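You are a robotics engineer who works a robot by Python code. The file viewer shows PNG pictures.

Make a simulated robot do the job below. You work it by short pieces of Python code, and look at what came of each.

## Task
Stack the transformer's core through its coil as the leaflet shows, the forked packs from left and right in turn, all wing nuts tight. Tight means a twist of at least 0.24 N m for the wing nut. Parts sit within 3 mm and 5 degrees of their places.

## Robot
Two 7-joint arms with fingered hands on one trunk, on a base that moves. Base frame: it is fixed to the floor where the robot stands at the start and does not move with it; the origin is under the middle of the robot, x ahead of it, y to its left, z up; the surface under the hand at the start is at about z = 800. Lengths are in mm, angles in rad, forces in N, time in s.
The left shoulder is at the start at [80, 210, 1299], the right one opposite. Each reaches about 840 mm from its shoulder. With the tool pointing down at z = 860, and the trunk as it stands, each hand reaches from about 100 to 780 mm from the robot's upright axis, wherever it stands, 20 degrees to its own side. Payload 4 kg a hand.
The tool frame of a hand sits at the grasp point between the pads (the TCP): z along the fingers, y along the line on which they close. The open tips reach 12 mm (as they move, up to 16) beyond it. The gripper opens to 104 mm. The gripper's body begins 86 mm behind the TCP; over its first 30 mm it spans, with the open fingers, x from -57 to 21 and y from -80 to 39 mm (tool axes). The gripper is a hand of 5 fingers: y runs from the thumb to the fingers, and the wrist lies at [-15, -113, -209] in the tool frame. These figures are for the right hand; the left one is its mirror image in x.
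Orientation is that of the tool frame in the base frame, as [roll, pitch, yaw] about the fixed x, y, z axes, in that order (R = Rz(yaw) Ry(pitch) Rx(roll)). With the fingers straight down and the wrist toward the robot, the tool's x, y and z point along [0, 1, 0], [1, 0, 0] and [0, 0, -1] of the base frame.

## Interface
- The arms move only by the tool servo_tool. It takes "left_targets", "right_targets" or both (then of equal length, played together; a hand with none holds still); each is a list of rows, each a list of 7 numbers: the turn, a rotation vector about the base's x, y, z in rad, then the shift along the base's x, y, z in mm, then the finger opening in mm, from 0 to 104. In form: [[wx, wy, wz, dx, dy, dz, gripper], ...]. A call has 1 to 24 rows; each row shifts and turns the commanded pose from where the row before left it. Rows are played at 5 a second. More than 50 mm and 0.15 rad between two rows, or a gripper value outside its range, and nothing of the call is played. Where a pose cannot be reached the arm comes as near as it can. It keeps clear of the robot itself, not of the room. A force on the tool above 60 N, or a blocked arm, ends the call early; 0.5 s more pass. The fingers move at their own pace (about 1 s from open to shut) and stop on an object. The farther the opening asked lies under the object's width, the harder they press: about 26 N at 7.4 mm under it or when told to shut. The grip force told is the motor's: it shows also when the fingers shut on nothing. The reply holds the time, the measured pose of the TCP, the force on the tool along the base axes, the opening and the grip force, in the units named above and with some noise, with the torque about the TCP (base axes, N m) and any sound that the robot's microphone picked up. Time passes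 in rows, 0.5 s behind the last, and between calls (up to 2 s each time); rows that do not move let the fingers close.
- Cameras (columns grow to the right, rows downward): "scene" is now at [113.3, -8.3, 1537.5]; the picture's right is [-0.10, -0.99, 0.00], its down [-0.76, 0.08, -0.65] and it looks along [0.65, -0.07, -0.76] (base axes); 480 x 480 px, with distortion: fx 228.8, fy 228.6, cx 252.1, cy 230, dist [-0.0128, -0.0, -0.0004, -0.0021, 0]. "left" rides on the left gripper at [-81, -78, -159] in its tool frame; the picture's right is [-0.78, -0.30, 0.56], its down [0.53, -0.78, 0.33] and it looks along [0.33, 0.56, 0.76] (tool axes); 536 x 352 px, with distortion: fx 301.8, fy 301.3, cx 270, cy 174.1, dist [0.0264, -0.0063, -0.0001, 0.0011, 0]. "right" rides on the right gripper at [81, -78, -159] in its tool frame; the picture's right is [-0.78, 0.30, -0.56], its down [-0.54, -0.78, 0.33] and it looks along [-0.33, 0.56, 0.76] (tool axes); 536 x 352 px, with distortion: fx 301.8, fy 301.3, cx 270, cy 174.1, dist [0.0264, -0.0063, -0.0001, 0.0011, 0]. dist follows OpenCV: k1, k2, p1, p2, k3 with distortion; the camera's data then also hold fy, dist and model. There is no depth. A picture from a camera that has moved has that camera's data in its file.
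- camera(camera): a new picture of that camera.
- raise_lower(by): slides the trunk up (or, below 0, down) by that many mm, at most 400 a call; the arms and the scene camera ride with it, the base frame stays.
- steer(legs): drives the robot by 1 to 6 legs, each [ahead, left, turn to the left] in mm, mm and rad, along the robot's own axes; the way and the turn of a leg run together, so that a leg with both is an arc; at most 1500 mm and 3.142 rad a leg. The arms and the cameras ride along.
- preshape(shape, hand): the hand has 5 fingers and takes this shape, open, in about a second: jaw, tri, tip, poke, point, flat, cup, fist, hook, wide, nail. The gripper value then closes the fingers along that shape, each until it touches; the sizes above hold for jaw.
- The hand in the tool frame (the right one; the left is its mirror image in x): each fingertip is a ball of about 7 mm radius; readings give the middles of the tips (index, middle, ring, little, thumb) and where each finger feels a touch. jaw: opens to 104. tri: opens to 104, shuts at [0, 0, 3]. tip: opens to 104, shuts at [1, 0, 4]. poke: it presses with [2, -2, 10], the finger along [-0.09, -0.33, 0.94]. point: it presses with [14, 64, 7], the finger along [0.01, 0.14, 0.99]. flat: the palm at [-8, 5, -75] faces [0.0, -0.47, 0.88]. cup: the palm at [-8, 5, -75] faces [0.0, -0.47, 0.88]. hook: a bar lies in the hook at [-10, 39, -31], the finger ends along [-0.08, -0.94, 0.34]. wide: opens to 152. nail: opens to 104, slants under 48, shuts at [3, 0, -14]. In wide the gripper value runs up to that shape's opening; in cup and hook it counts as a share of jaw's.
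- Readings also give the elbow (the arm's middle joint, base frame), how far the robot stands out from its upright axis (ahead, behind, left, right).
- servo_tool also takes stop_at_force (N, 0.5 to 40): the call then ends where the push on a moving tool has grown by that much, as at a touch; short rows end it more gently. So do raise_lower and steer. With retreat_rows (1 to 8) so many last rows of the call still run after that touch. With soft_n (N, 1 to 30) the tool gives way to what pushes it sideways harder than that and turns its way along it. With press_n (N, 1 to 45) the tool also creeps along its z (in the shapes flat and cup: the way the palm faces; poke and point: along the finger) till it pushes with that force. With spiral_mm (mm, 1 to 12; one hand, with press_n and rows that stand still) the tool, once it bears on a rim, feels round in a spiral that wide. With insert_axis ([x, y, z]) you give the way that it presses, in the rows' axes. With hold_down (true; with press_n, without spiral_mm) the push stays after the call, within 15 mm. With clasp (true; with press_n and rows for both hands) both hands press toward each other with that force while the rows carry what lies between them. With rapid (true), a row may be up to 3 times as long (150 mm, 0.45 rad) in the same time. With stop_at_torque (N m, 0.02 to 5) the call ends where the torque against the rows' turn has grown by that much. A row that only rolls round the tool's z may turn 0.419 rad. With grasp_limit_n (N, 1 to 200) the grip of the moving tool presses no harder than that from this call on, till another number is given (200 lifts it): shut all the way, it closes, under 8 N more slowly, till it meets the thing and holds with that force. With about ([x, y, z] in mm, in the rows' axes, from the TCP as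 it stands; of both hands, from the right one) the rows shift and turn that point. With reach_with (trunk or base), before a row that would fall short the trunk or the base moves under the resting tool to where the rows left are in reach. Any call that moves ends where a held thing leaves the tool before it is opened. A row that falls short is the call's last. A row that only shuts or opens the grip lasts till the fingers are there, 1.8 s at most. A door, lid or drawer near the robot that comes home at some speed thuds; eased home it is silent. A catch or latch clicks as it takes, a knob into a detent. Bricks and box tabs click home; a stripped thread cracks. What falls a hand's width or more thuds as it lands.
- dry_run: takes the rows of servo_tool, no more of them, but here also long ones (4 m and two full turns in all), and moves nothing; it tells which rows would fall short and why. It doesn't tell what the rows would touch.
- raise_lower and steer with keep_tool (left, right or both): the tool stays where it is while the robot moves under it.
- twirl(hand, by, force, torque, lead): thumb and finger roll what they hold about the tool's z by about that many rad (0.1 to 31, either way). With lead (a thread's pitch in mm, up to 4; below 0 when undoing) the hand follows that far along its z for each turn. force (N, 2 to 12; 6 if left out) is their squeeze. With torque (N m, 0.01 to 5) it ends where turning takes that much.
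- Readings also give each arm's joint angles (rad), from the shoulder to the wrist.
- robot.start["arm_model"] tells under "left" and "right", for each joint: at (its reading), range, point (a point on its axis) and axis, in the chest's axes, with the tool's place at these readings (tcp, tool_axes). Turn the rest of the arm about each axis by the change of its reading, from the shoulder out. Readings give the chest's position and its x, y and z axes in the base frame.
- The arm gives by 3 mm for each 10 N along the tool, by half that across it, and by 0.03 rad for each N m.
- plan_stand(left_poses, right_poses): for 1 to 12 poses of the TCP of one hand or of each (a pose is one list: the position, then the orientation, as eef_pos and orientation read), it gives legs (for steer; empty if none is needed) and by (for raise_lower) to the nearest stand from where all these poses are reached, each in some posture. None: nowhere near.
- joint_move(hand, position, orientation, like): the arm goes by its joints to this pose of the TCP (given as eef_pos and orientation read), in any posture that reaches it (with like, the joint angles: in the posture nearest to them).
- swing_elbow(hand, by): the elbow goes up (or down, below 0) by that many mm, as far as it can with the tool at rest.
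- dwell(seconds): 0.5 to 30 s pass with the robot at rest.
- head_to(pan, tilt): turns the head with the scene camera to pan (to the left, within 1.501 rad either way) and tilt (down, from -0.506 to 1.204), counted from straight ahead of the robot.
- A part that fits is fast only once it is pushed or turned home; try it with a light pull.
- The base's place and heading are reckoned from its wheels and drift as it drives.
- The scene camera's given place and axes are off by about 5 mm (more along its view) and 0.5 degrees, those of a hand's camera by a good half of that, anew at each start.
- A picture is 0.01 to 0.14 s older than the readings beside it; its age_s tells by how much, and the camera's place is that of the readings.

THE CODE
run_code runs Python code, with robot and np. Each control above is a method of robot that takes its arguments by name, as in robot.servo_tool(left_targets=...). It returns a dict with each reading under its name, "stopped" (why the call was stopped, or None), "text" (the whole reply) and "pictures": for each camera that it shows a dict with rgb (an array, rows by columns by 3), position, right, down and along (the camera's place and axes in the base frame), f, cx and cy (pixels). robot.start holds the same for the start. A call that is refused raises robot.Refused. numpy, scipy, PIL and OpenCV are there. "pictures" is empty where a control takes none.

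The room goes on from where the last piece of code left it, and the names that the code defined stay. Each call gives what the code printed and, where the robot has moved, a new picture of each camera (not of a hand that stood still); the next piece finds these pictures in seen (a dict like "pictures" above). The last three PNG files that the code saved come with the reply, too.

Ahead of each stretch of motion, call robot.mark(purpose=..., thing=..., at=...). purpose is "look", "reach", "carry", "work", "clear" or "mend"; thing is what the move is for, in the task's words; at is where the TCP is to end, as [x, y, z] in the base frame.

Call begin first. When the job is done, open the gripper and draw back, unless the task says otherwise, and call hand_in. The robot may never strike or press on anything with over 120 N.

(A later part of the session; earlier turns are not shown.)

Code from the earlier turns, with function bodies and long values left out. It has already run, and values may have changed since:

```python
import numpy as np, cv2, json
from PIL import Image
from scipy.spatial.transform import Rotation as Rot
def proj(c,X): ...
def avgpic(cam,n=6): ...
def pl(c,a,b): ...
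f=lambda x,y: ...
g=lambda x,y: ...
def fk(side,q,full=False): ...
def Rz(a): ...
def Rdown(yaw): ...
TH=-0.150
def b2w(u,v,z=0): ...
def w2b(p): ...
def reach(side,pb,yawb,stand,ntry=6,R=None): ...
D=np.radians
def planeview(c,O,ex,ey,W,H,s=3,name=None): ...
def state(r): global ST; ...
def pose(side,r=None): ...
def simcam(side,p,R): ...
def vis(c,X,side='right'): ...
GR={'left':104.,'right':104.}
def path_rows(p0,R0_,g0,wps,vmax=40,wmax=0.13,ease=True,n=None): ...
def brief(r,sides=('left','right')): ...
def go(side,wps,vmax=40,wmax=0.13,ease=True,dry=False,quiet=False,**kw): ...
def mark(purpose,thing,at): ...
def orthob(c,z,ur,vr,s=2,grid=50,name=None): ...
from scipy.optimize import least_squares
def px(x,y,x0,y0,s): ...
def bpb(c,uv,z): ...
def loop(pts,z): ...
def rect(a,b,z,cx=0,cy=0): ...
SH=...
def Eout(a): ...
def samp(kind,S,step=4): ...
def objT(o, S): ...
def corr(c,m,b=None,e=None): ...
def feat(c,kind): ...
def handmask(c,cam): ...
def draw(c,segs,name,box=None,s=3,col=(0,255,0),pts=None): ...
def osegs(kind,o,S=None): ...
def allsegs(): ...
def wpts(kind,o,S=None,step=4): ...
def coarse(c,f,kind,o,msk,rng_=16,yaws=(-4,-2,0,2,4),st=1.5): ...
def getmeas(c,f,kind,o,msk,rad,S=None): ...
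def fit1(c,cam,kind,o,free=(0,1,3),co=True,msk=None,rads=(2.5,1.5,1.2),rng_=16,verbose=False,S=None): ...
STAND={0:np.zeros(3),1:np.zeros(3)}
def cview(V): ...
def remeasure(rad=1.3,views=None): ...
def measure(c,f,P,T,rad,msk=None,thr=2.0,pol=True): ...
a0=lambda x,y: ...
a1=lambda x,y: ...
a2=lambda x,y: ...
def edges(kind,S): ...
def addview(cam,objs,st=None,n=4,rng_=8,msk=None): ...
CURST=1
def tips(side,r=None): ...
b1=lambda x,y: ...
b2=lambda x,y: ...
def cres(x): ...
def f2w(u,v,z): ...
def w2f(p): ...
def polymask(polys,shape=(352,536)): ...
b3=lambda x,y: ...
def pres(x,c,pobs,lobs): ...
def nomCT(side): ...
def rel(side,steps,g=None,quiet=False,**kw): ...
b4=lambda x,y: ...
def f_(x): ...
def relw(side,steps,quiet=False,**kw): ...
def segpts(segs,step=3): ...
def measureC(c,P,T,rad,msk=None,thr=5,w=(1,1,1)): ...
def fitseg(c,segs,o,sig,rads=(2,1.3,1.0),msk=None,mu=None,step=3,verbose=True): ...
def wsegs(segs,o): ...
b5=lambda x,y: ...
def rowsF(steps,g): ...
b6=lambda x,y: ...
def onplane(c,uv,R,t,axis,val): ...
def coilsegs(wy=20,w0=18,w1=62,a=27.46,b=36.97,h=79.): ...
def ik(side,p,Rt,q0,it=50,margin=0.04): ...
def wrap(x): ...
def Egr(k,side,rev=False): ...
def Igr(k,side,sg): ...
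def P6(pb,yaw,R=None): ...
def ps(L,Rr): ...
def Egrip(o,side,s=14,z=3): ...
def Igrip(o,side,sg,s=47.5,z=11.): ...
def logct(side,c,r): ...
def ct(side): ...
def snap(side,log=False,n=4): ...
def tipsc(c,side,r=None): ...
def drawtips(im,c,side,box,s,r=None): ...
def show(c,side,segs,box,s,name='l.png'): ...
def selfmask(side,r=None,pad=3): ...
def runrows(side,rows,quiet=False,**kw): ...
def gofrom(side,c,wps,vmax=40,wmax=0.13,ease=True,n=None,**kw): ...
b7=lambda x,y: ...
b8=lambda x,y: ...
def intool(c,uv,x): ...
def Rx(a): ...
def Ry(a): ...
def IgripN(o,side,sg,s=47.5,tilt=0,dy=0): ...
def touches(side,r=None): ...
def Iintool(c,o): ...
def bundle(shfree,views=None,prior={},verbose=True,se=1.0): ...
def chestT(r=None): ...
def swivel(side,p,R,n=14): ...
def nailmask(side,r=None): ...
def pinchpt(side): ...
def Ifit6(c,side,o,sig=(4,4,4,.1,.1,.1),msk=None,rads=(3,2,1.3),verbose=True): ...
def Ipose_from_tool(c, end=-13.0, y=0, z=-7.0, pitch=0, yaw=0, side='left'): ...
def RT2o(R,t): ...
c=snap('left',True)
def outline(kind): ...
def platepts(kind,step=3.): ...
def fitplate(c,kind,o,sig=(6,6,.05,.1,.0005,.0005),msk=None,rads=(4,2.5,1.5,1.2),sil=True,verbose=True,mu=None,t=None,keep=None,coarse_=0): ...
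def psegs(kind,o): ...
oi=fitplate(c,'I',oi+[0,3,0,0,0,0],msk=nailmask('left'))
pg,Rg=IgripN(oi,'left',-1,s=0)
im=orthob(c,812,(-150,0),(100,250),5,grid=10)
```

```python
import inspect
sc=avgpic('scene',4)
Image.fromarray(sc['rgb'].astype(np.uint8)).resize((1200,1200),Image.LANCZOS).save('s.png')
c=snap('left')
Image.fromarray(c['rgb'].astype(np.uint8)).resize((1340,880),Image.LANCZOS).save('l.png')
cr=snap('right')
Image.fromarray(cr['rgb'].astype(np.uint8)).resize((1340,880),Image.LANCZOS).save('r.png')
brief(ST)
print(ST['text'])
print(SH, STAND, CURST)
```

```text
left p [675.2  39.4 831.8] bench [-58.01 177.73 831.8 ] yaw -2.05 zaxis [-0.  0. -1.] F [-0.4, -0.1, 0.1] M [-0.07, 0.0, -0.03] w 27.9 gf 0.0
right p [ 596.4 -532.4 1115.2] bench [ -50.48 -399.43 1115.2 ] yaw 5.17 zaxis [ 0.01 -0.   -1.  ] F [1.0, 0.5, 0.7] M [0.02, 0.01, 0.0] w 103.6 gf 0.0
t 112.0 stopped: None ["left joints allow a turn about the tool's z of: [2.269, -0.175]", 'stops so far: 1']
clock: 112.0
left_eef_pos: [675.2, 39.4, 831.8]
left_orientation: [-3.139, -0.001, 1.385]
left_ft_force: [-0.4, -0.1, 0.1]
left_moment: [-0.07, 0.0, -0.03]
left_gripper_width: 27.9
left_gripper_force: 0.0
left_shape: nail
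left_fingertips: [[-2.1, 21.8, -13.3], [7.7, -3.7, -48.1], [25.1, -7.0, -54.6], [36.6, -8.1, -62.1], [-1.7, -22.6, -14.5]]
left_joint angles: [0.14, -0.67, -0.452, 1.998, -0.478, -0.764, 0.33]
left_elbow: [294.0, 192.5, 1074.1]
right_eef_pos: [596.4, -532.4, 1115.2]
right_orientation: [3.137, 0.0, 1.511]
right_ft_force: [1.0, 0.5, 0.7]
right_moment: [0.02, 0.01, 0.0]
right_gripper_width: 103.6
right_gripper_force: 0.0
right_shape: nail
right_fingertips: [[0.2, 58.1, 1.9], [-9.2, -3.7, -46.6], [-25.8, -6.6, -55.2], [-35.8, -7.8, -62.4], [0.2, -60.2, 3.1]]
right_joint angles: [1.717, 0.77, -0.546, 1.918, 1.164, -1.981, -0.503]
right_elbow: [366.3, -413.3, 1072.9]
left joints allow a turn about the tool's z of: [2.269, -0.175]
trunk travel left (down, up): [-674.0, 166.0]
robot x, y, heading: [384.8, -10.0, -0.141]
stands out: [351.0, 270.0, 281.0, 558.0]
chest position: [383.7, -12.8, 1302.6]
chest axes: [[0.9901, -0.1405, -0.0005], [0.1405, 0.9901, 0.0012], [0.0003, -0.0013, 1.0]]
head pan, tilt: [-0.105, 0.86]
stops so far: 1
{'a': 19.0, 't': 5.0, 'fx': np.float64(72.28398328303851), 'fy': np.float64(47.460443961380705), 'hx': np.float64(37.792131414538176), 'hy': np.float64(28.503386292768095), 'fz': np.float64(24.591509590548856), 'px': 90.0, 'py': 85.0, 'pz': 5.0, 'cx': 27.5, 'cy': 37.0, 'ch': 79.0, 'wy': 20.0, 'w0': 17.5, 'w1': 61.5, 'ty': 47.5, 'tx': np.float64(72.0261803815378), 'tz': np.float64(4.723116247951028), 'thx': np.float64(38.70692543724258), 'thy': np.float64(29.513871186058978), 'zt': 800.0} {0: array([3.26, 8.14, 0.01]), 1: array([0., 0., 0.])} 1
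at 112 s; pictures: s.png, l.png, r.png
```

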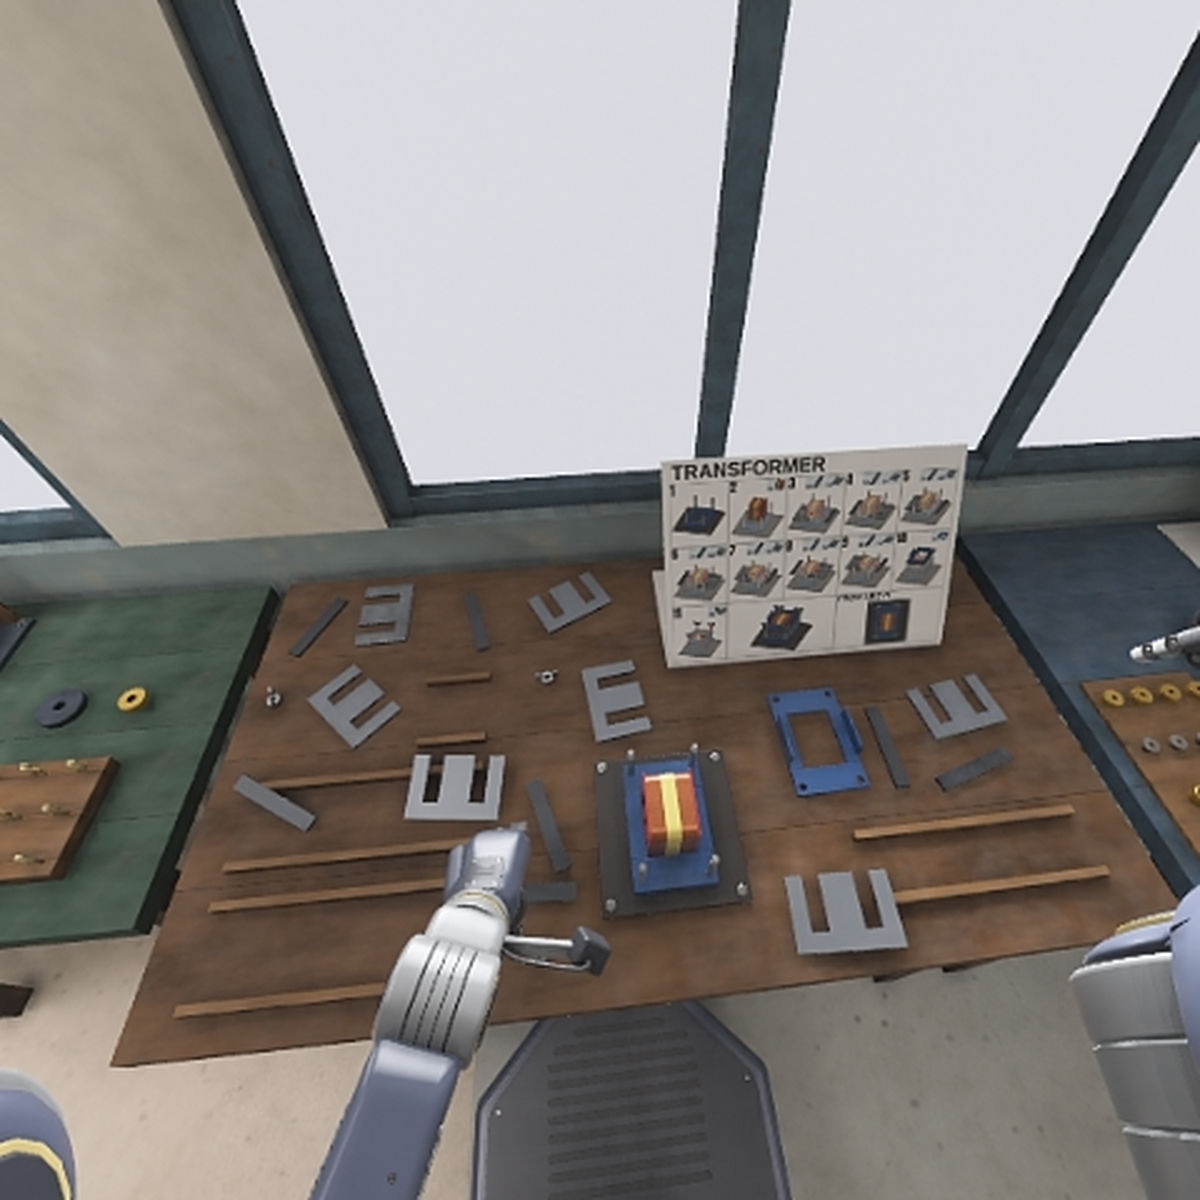

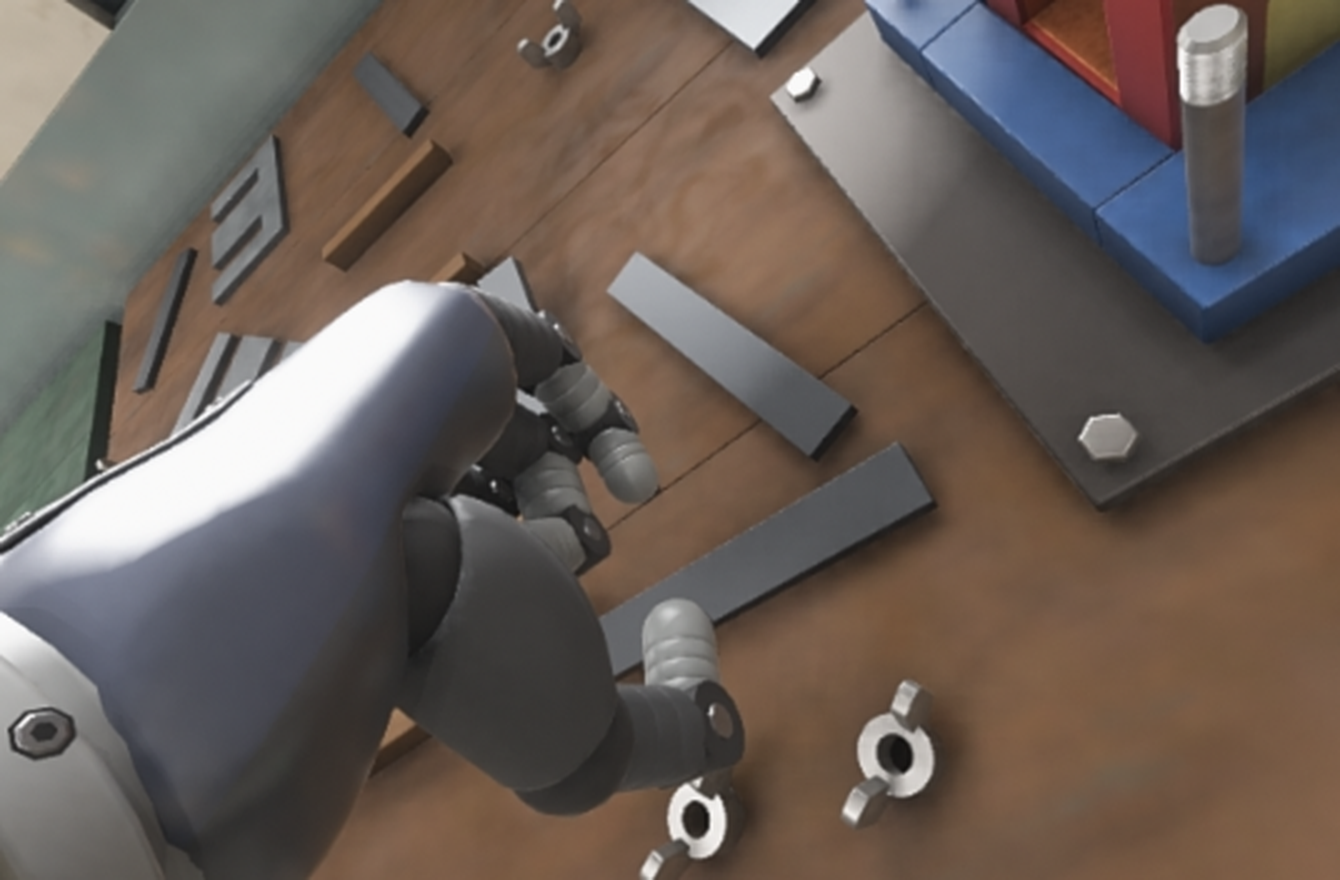

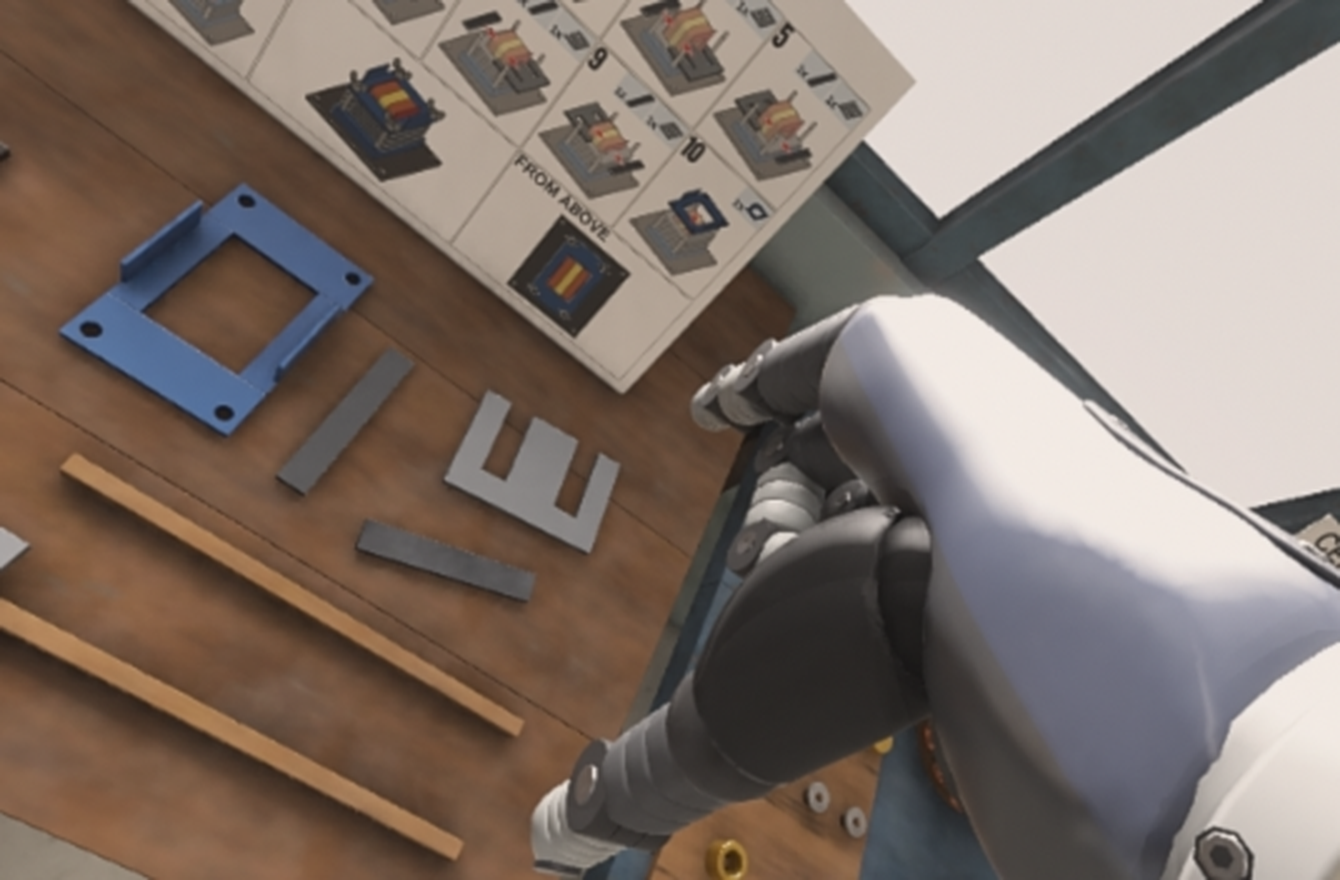

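```python
c=snap('left')
print(oi)
oi2=fitplate(c,'I',oi,msk=nailmask('left'))
pg,Rg=IgripN(oi2,'left',-1,s=0)
print(w2b(pg),w2b(c['hp']), np.degrees(np.arctan2(Rg[1,1],Rg[0,1])-TH))
show(c,'left',psegs('I',oi2),(180,120,420,352),5)
go('left',[(b2w(-56,179,850),Rg,0),(b2w(-30,280,850),Rdown(TH-np.pi/2),0),(b2w(-30,280,808),Rdown(TH-np.pi/2),0)],dry=True)
```

```text
[-55.35 174.94   0.     1.52  -0.    -0.  ]
fit I [-55.35 174.94   0.  ] [87.17 -0.   -0.  ] n 91 med 0.11 bias 0.12 sd [0.06 0.07 0.05] [0.12 0.03 0.03]
[-55.17 178.64 792.5 ] [-57.89 178.84 832.62] -2.8310929343685576
15 every row is in reach
left fingertips at the last pose, as now bent (base frame): [[712.0, 116.0, 822.0], [726.0, 140.0, 857.0], [743.0, 140.0, 864.0], [755.0, 139.0, 871.0], [719.0, 159.0, 824.0]]
at 112 s; pictures: scene, l.png
```

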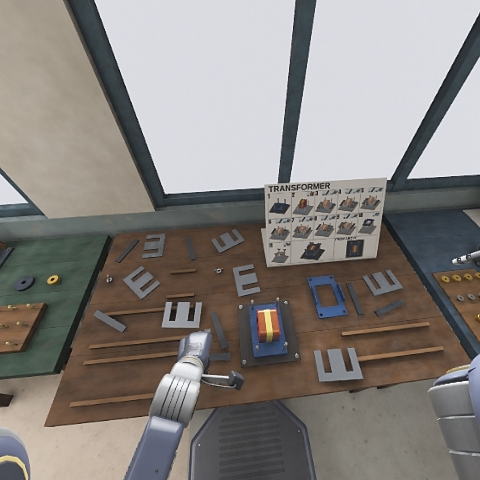

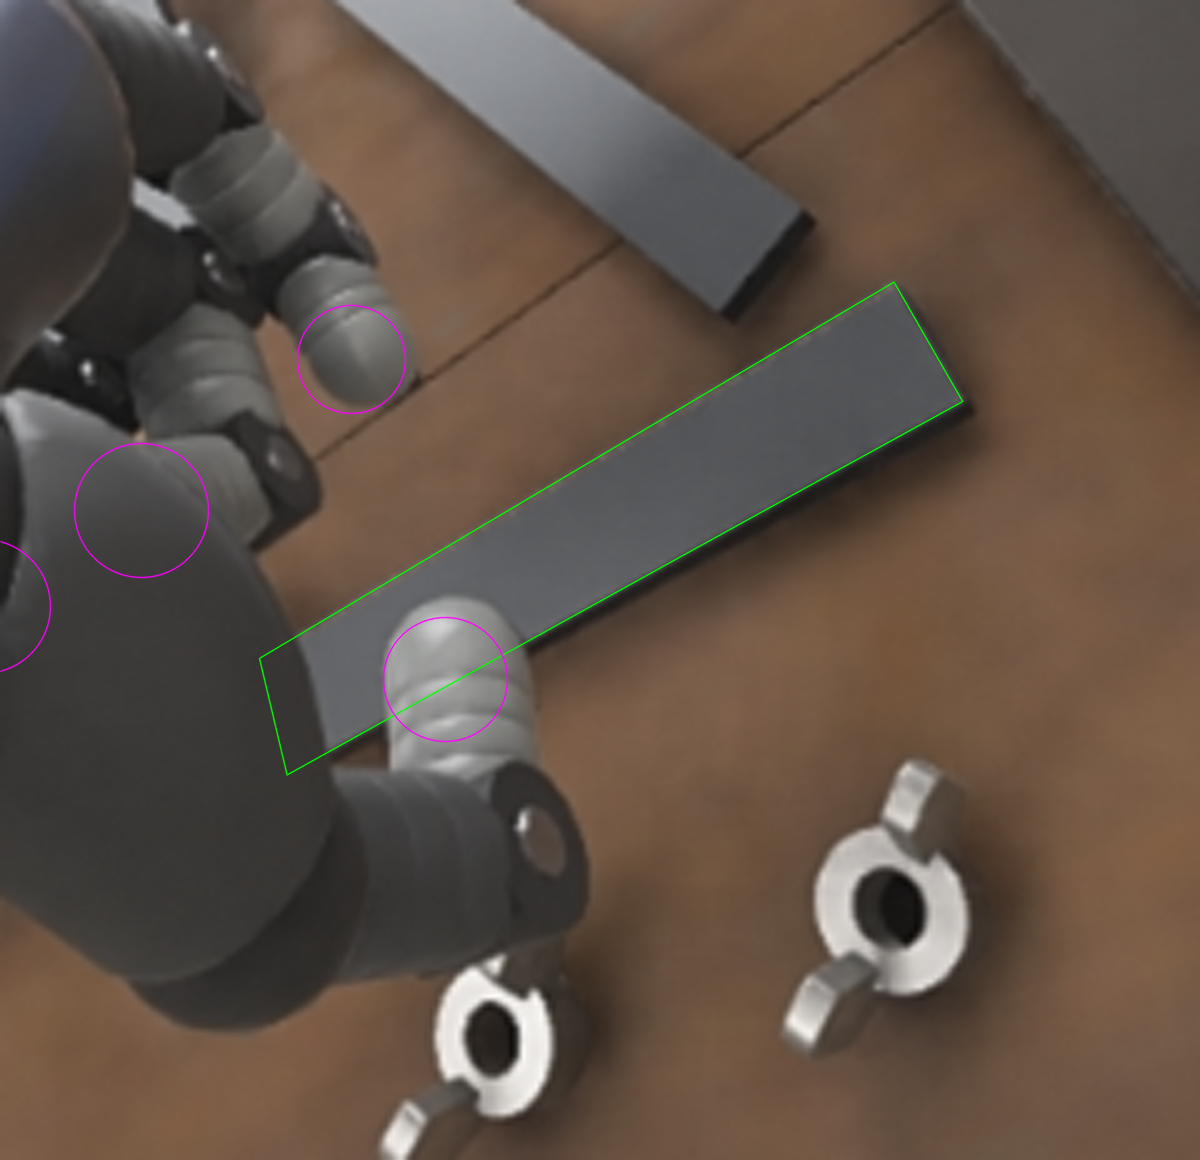

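```python
def Z(g,n=1): return [[0,0,0,0,0,0,float(g)] for _ in range(n)]
def nailshut(side,g,lim=8,press=3):
    r=runrows(side,Z(g,3),press_n=press,quiet=True)
    p,R=pose(side); print('down',w2b(p),r[side+'_ft_force'],r['stopped'])
    r=runrows(side,Z(0,2),press_n=press,grasp_limit_n=lim)
    touches(side)
    return r
mark('reach','straight pack',pg)
r=gofrom('left',c,[(pg+[0,0,12],Rg,29),(pg+[0,0,3.5],Rg,29)],vmax=14)
r=nailshut('left',29)
```

```text
left p [677.6  40.  795.9] bench [-55.73 178.68 795.9 ] yaw -2.8 zaxis [ 0. -0. -1.] F [0.2, 0.5, 0.7] M [-0.01, -0.05, 0.01] w 27.9 gf 0.1
t 113.2 stopped: None ["left joints allow a turn about the tool's z of: [2.443, -0.175]", 'stops so far: 1']
down [-54.43 177.46 792.7 ] [0.2, -1.2, 1.8] None
left p [678.4  38.9 792.5] bench [-54.77 177.71 792.5 ] yaw -2.79 zaxis [ 0.   -0.01 -1.  ] F [0.2, -0.7, 3.9] M [-0.01, -0.05, 0.0] w 13.8 gf 8.3
t 115.8 stopped: None ['left_mean force: [0.26, -0.52, 3.75]', 'left_touch: [[-1.2, 9.2, -9.2], -, -, -, [-1.8, -11.6, -10.0]]', 'right_mean force: [-0.18, 0.01, -0.21]', "left joints allow a turn about the tool's z of: [2.443, -0.175]", 'stops so far: 1']
  touch 0 [-1.2, 9.2, -9.2] bench [-45.68 176.11 801.75]
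  touch 4 [-1.8, -11.6, -10.0] bench [-66.49 176.53 802.46]
at 116 s; pictures: scene, left
```

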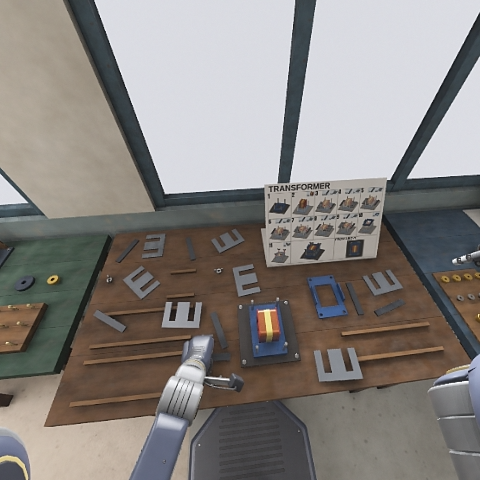

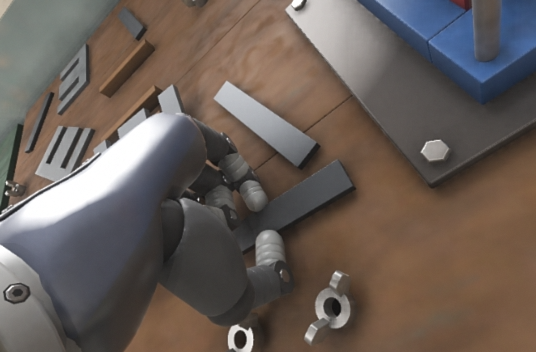

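```python
mark('carry','straight pack',b2w(-30,280,806))
r=relw('left',[(0,0,4),(0,0,8),(0,0,8),(0,0,8),(0,0,8),(0,0,6)])
c=snap('left')
o=oi2.copy(); o[2]=c['hp'][2]-792.7
o=fitplate(c,'I',o,sig=(4,4,4,.1,.1,.15),msk=nailmask('left'))
print(Iintool(c,o))
show(c,'left',psegs('I',o),(180,100,420,352),4)
```

```text
left p [677.5  38.4 834.4] bench [-55.59 177.08 834.4 ] yaw -2.8 zaxis [ 0. -0. -1.] F [0.8, 0.5, -1.0] M [0.01, 0.01, -0.03] w 12.5 gf 8.0
t 117.5 stopped: None ['left_touch: [[1.1, 8.1, -8.0], -, -, -, [1.1, -11.5, -8.0]]', "left joints allow a turn about the tool's z of: [2.269, -0.349]", 'stops so far: 1']
fit I [-55.62 173.34  40.21] [91.38  0.34 -1.6 ] n 23 med 0.11 bias 0.0 sd [2.17 0.45 3.34] [1.04 5.7  1.55]
[array([-61.25,  -4.88,  -5.01]), array([-59.9 ,  14.07,  -4.87]), array([ 52.41, -12.93,  -8.71]), array([53.75,  6.02, -8.57])]
at 118 s; pictures: scene, left, l.png
```

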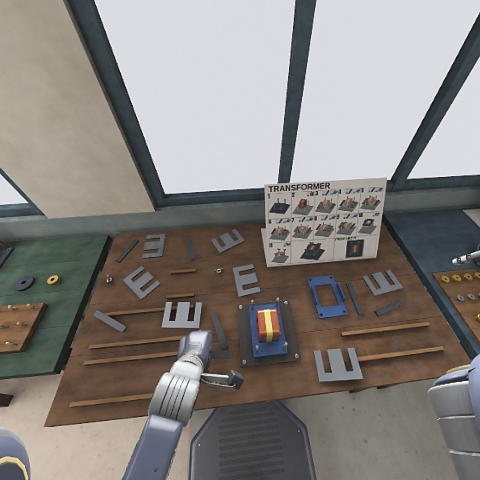

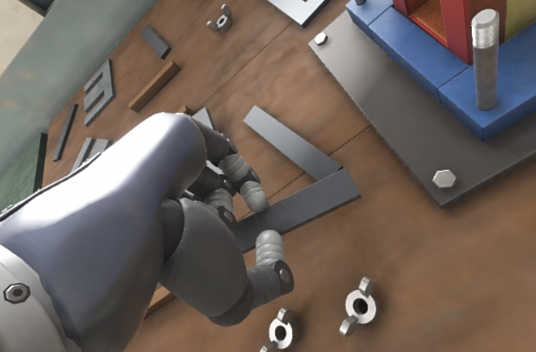

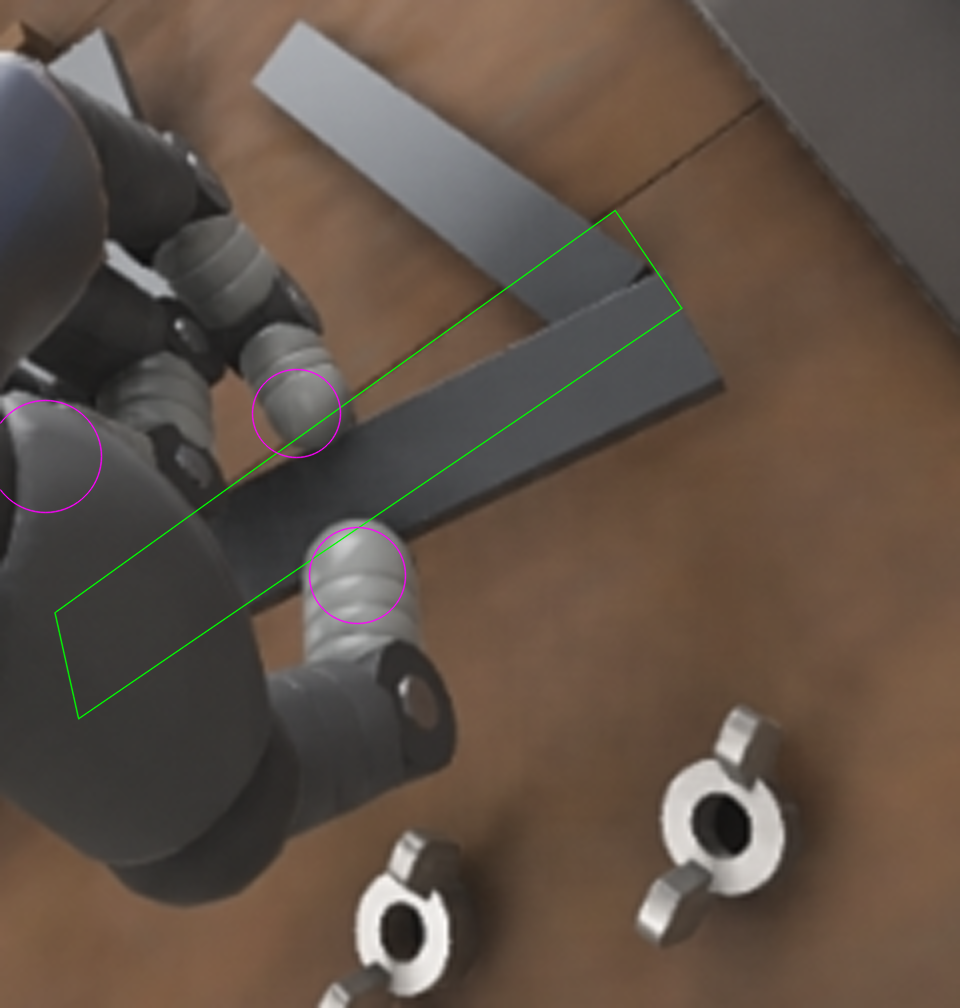

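```python
o=oi2.copy(); o[2]=c['hp'][2]-792.7-1; o[0]-=2.5; o[3]-=D(3)
o=fitplate(c,'I',o,sig=(3,3,2,.1,.05,.15),msk=nailmask('left'),coarse_=5)
print(np.round(Iintool(c,o),1))
show(c,'left',psegs('I',o),(180,100,420,352),4)
```

```text
fit I [-56.64 174.12  37.83] [ 87.    -7.02 -12.5 ] n 55 med 0.11 bias -0.21 sd [0.77 0.24 1.49] [0.75 1.06 1.8 ]
[[-58.4  -9.5   9.3]
 [-58.8   9.4   7. ]
 [ 52.8 -10.3 -15.8]
 [ 52.4   8.5 -18.1]]
at 118 s; pictures: l.png
```

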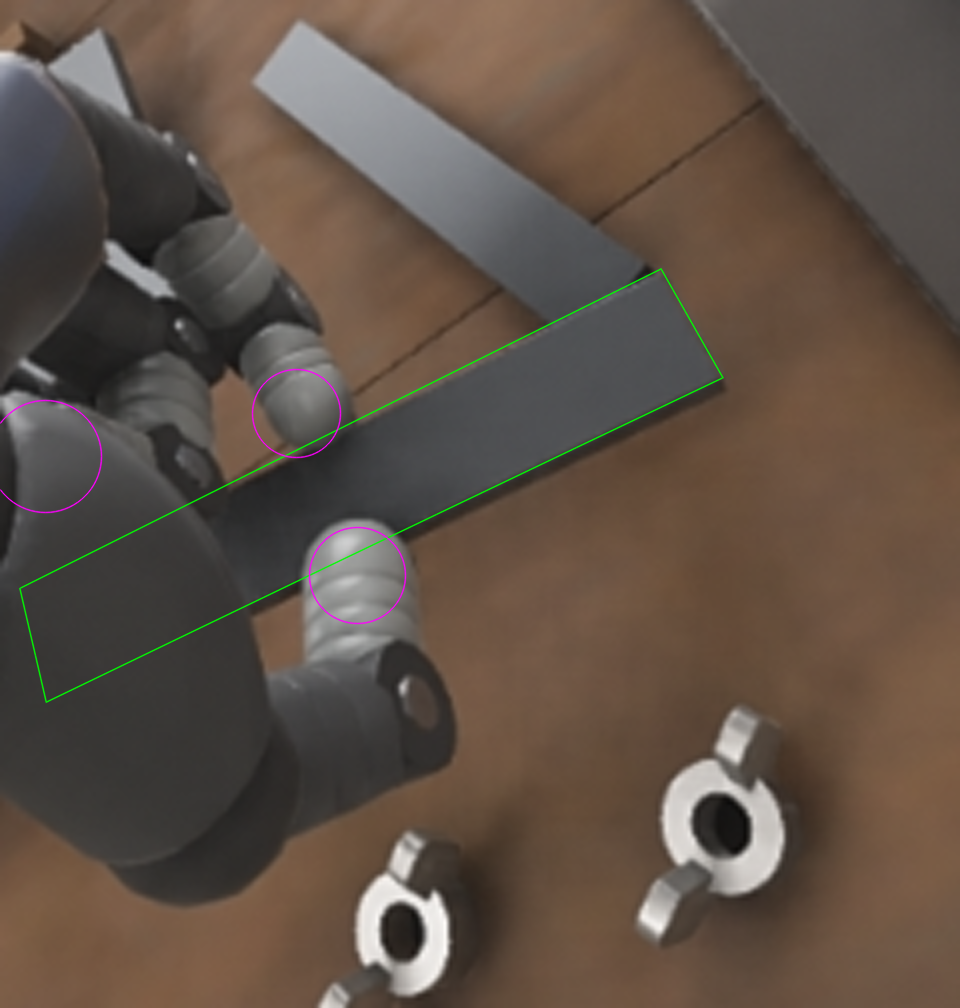

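```python
Rk=Rdown(TH-np.pi/2)
p0,R0=pose('left')
r=go('left',[(p0+[0,5,10],R0,0),(b2w(-25,275,842),Rk,0),(b2w(-25,280,822),Rk,0)],vmax=30,wmax=0.13)
c=snap('left')
Image.fromarray(c['rgb'].astype(np.uint8)).resize((1340,880),Image.LANCZOS).save('l.png')
```

```text
left p [721.7 137.3 820.7] bench [-26.66 281.48 820.7 ] yaw -90.06 zaxis [-0.    0.01 -1.  ] F [0.2, 0.2, -0.9] M [0.0, 0.0, 0.0] w 12.4 gf 8.0
t 120.7 stopped: None ['left_touch: [[0.1, 7.4, -7.8], -, -, -, [0.7, -11.3, -6.9]]', "left joints allow a turn about the tool's z of: [0.349, -2.094]", 'stops so far: 1']
at 121 s; pictures: scene, left, l.png
```

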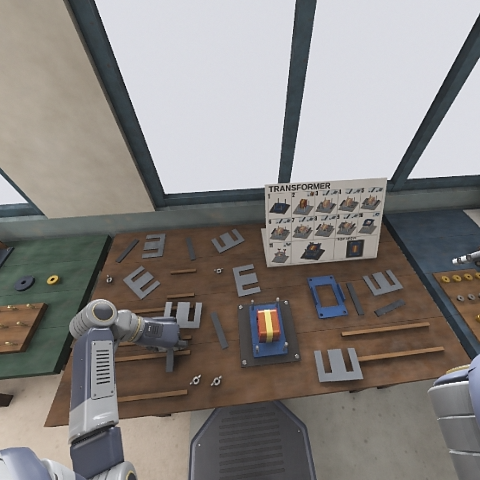

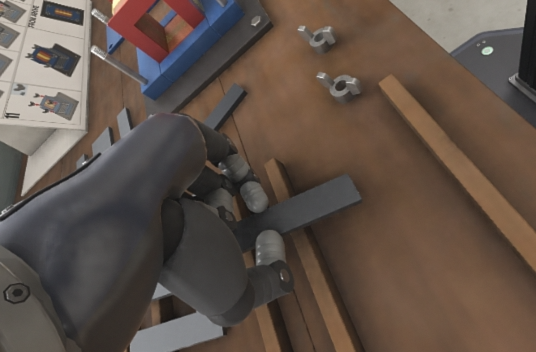

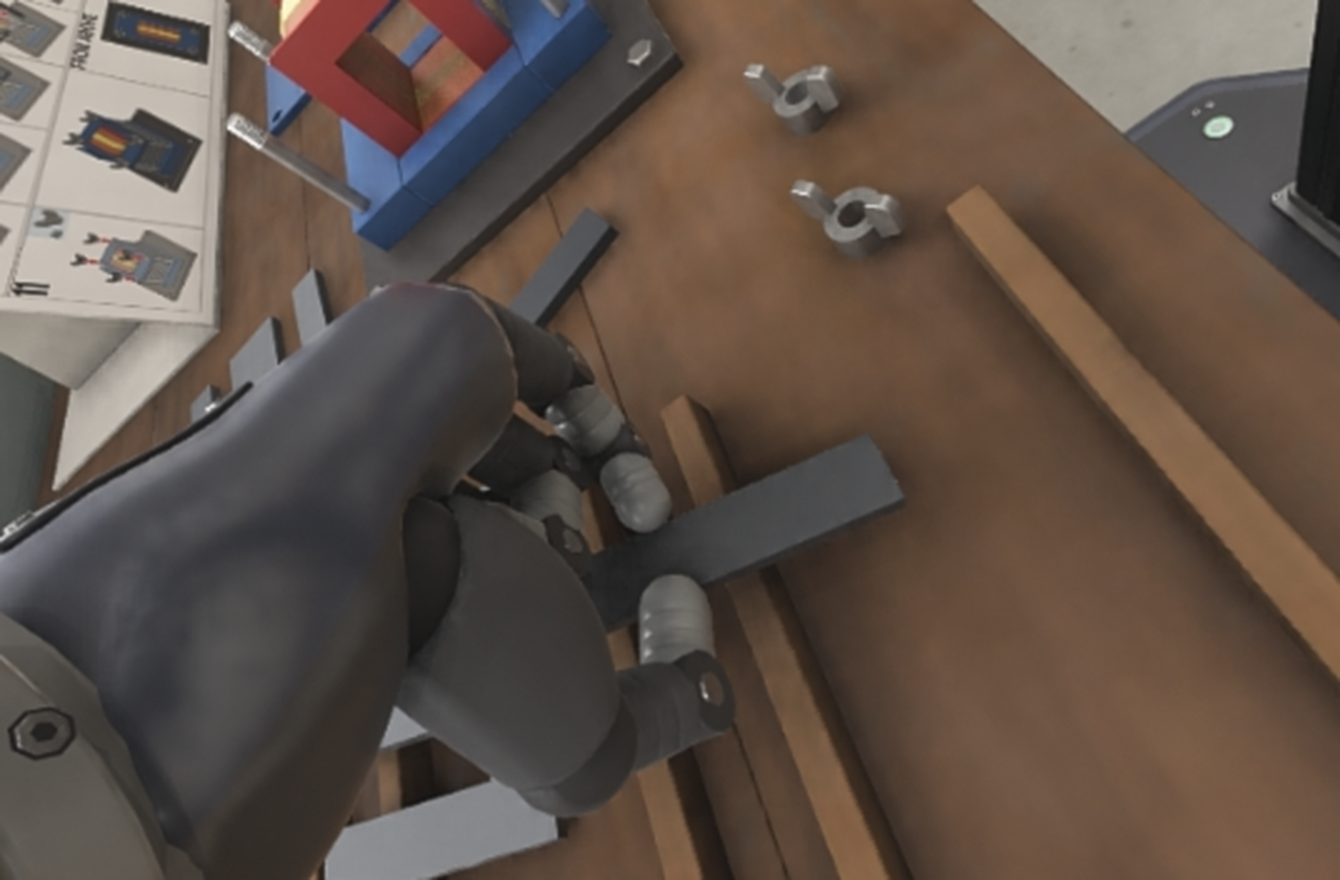

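```python
r=relw('left',[(0,0,-4),(0,0,-3),(0,0,-2.5),(0,0,-2)],stop_at_force=4)
c=snap('left')
Image.fromarray(c['rgb'].astype(np.uint8)).resize((1340,880),Image.LANCZOS).save('l.png')
```

```text
left p [724.1 138.  810.6] bench [-24.39 282.53 810.6 ] yaw -90.06 zaxis [-0.    0.01 -1.  ] F [0.8, 0.0, 1.0] M [0.03, 0.01, 0.01] w 12.4 gf 8.0
t 121.9 stopped: None ['left_touch: [[0.2, 8.4, -7.9], -, -, -, [0.2, -11.9, -8.5]]', "left joints allow a turn about the tool's z of: [0.349, -1.92]", 'stops so far: 1']
at 122 s; pictures: scene, left, l.png
```

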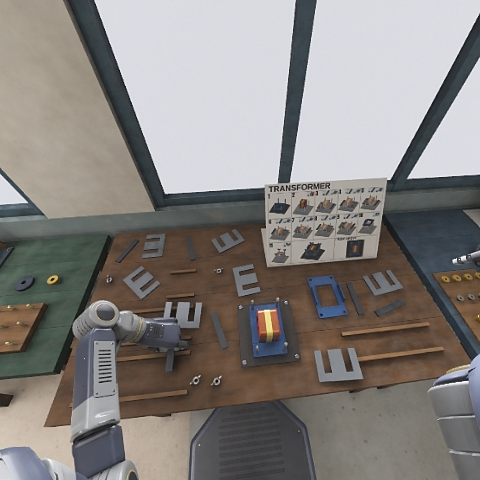

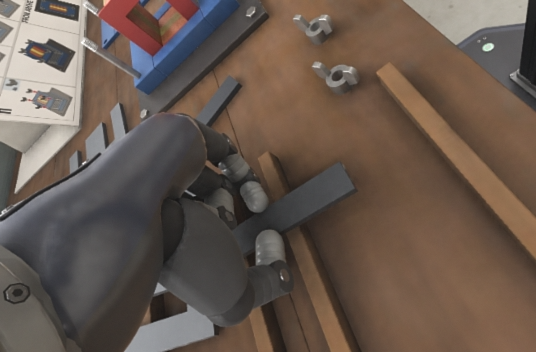

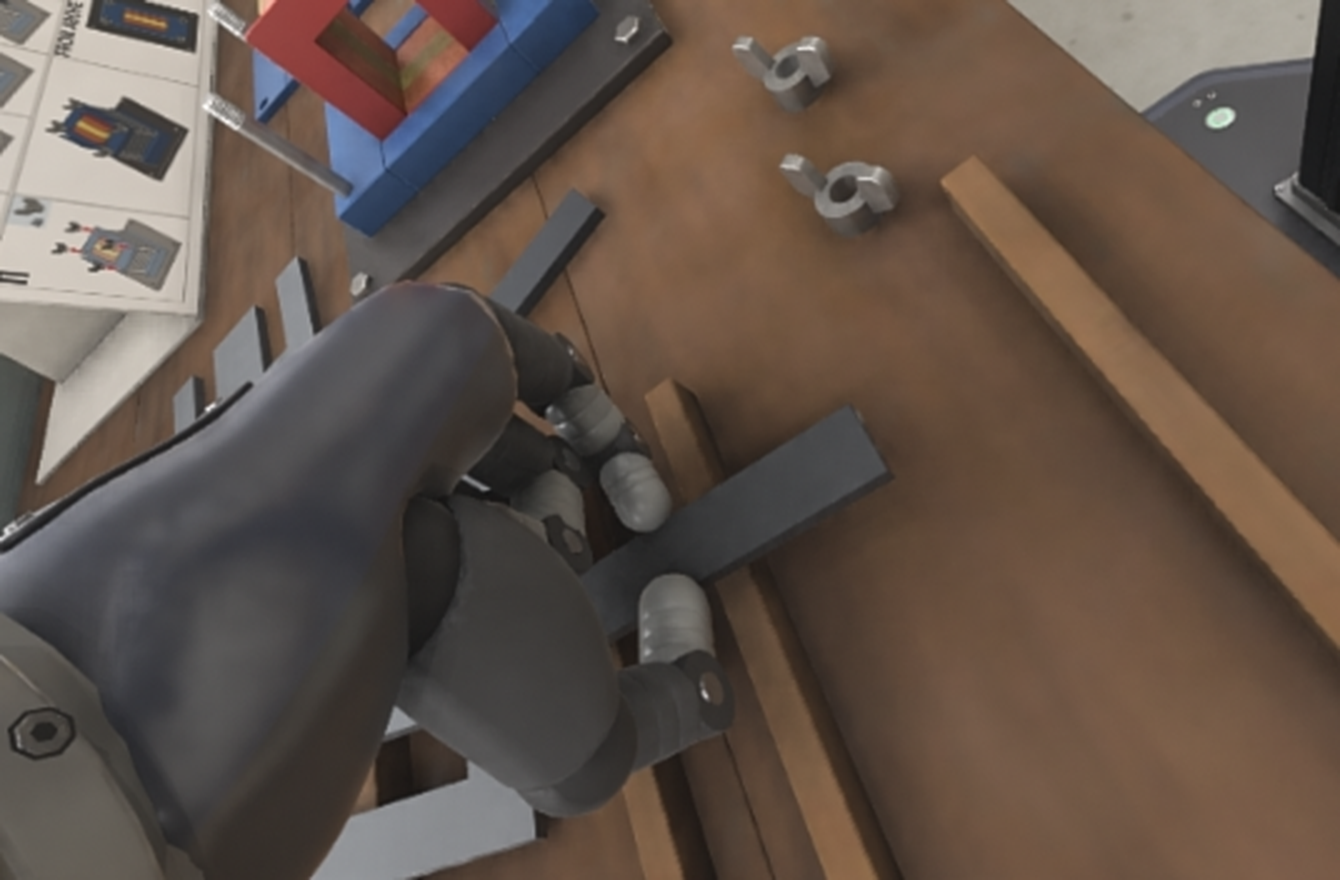

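```python
def leanR(side,deg): return Ry(D(deg) if side=='left' else -D(deg))
mark('reach','straight pack',b2w(-73,282,820))
r=runrows('left',Z(30,1),quiet=True)
p0,R0=pose('left')
Rl=Rk@leanR('left',7)
r=go('left',[(p0+[0,0,14],R0,30),(b2w(-73,282,850),Rl,30)],vmax=25)
r=state(robot.preshape(shape='tri',hand='left')); GR['left']=104
brief(r,('left',)); print(r['left_fingertips'])
c=snap('left')
o=np.array([-27.5,282,13.7,0,0,0])
o=fitplate(c,'I',o,sig=(4,4,1.0,.1,.002,.002),msk=selfmask('left'),coarse_=6)
show(c,'left',psegs('I',o),(120,60,460,352),3)
```

```text
left p [673.9 144.8 848.9] bench [-75.05 281.75 848.9 ] yaw -89.86 zaxis [ 0.12 -0.02 -0.99] F [0.3, 0.5, -0.4] M [-0.01, -0.01, 0.02] w 30.3 gf 0.2
t 125.3 stopped: None ["left joints allow a turn about the tool's z of: [1.396, -1.396]", 'stops so far: 1']
left p [673.9 144.9 849. ] bench [-75.06 281.85 849.  ] yaw -89.86 zaxis [ 0.12 -0.02 -0.99] F [-0.6, 0.0, -1.0] M [-0.04, 0.03, 0.02] w 99.1 gf 0.0
t 126.2 stopped: None ['stops so far: 1']
[[-8.1, 56.1, 4.1], [8.8, 53.0, 4.2], [25.1, -7.2, -55.6], [35.7, -8.1, -61.6], [-1.7, -58.0, 1.7]]
fit I [-28.13 281.77  13.92] [ 0.01  0.   -0.01] n 69 med 0.16 bias 0.12 sd [0.53 0.45 0.93] [0.26 0.11 0.11]
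at 126 s; pictures: scene, left, l.png
```

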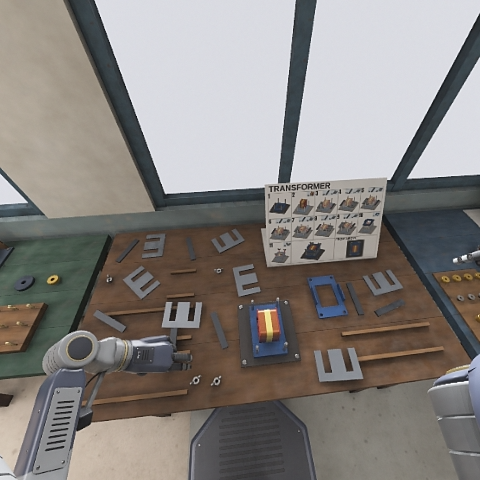

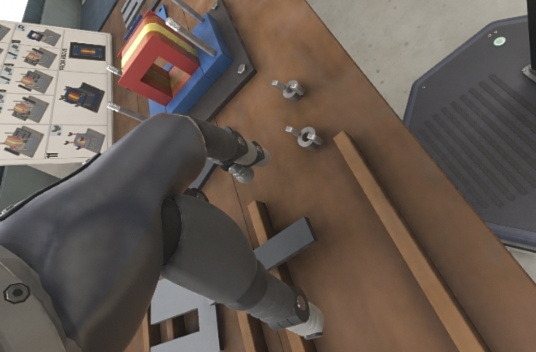

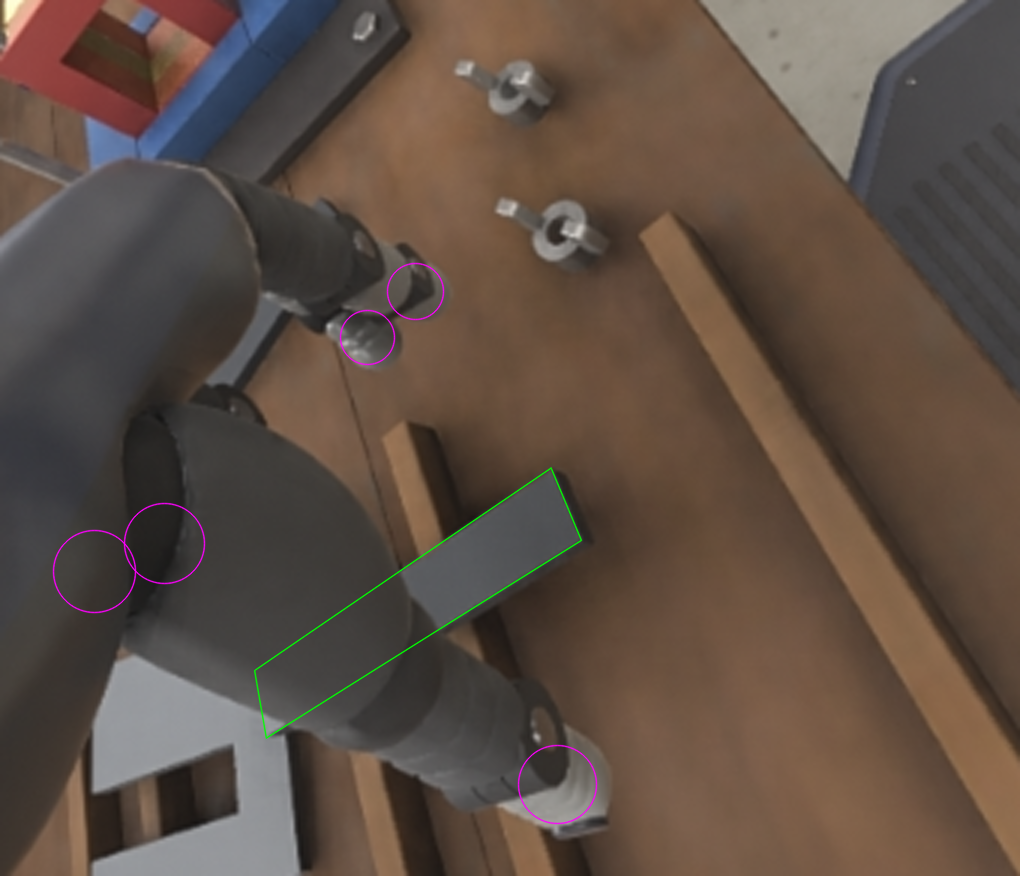

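```python
def padpt(side): return np.array([-1.5 if side=='left' else 1.,0,3.5])
def IgripT(o,side,s=45,z=2.8,lean=7):
    # thumb and two fingers at the end that points toward the robot
    R,t=objT(o,SH)
    if (Rz(-TH)@R)[0,0]<0: R=R@Rz(np.pi)
    Rg=R@Rdown(-np.pi/2 if side=='left' else np.pi/2)@leanR(side,lean)
    return R@np.array([-s,0,z])+t-Rg@padpt(side),Rg
oi=o.copy()
pg,Rg=IgripT(oi,'left'); print(w2b(pg))
r=gofrom('left',c,[(pg+[0,0,14],Rg,32),(pg,Rg,32)],vmax=10)
print(r['left_fingertips'])
c=snap('left')
o=fitplate(c,'I',oi,sig=(4,4,1.0,.1,.002,.002),msk=selfmask('left'),coarse_=3)
pg2,_=IgripT(o,'left'); print(w2b(pg2),w2b(c['hp']))
print(np.round(Iintool(c,o),1))
show(c,'left',psegs('I',o),(180,120,420,352),4)
```

```text
[-72.07 281.76 820.37]
left p [677.4 145.3 823.2] bench [-71.66 282.77 823.2 ] yaw -90.07 zaxis [ 0.12 -0.01 -0.99] F [-1.3, 0.9, 0.8] M [0.01, -0.02, -0.04] w 33.2 gf 0.1
t 127.7 stopped: None ["left joints allow a turn about the tool's z of: [1.571, -1.396]", 'stops so far: 1']
[[-7.9, 22.0, 3.3], [8.1, 22.8, 3.6], [25.1, -7.2, -55.6], [35.7, -8.1, -61.6], [-0.1, -23.3, 3.7]]
fit I [-28.42 282.59  14.18] [-0.14  0.   -0.01] n 51 med 0.17 bias 0.07 sd [0.58 0.49 0.91] [0.13 0.11 0.11]
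[-72.36 282.7  820.63] [-71.04 282.02 822.13]
[[-15.2 -10.2   6.2]
 [-15.3   8.8   6.1]
 [ 97.9 -10.   20.1]
 [ 97.9   8.9  20. ]]
at 128 s; pictures: scene, left, l.png
```

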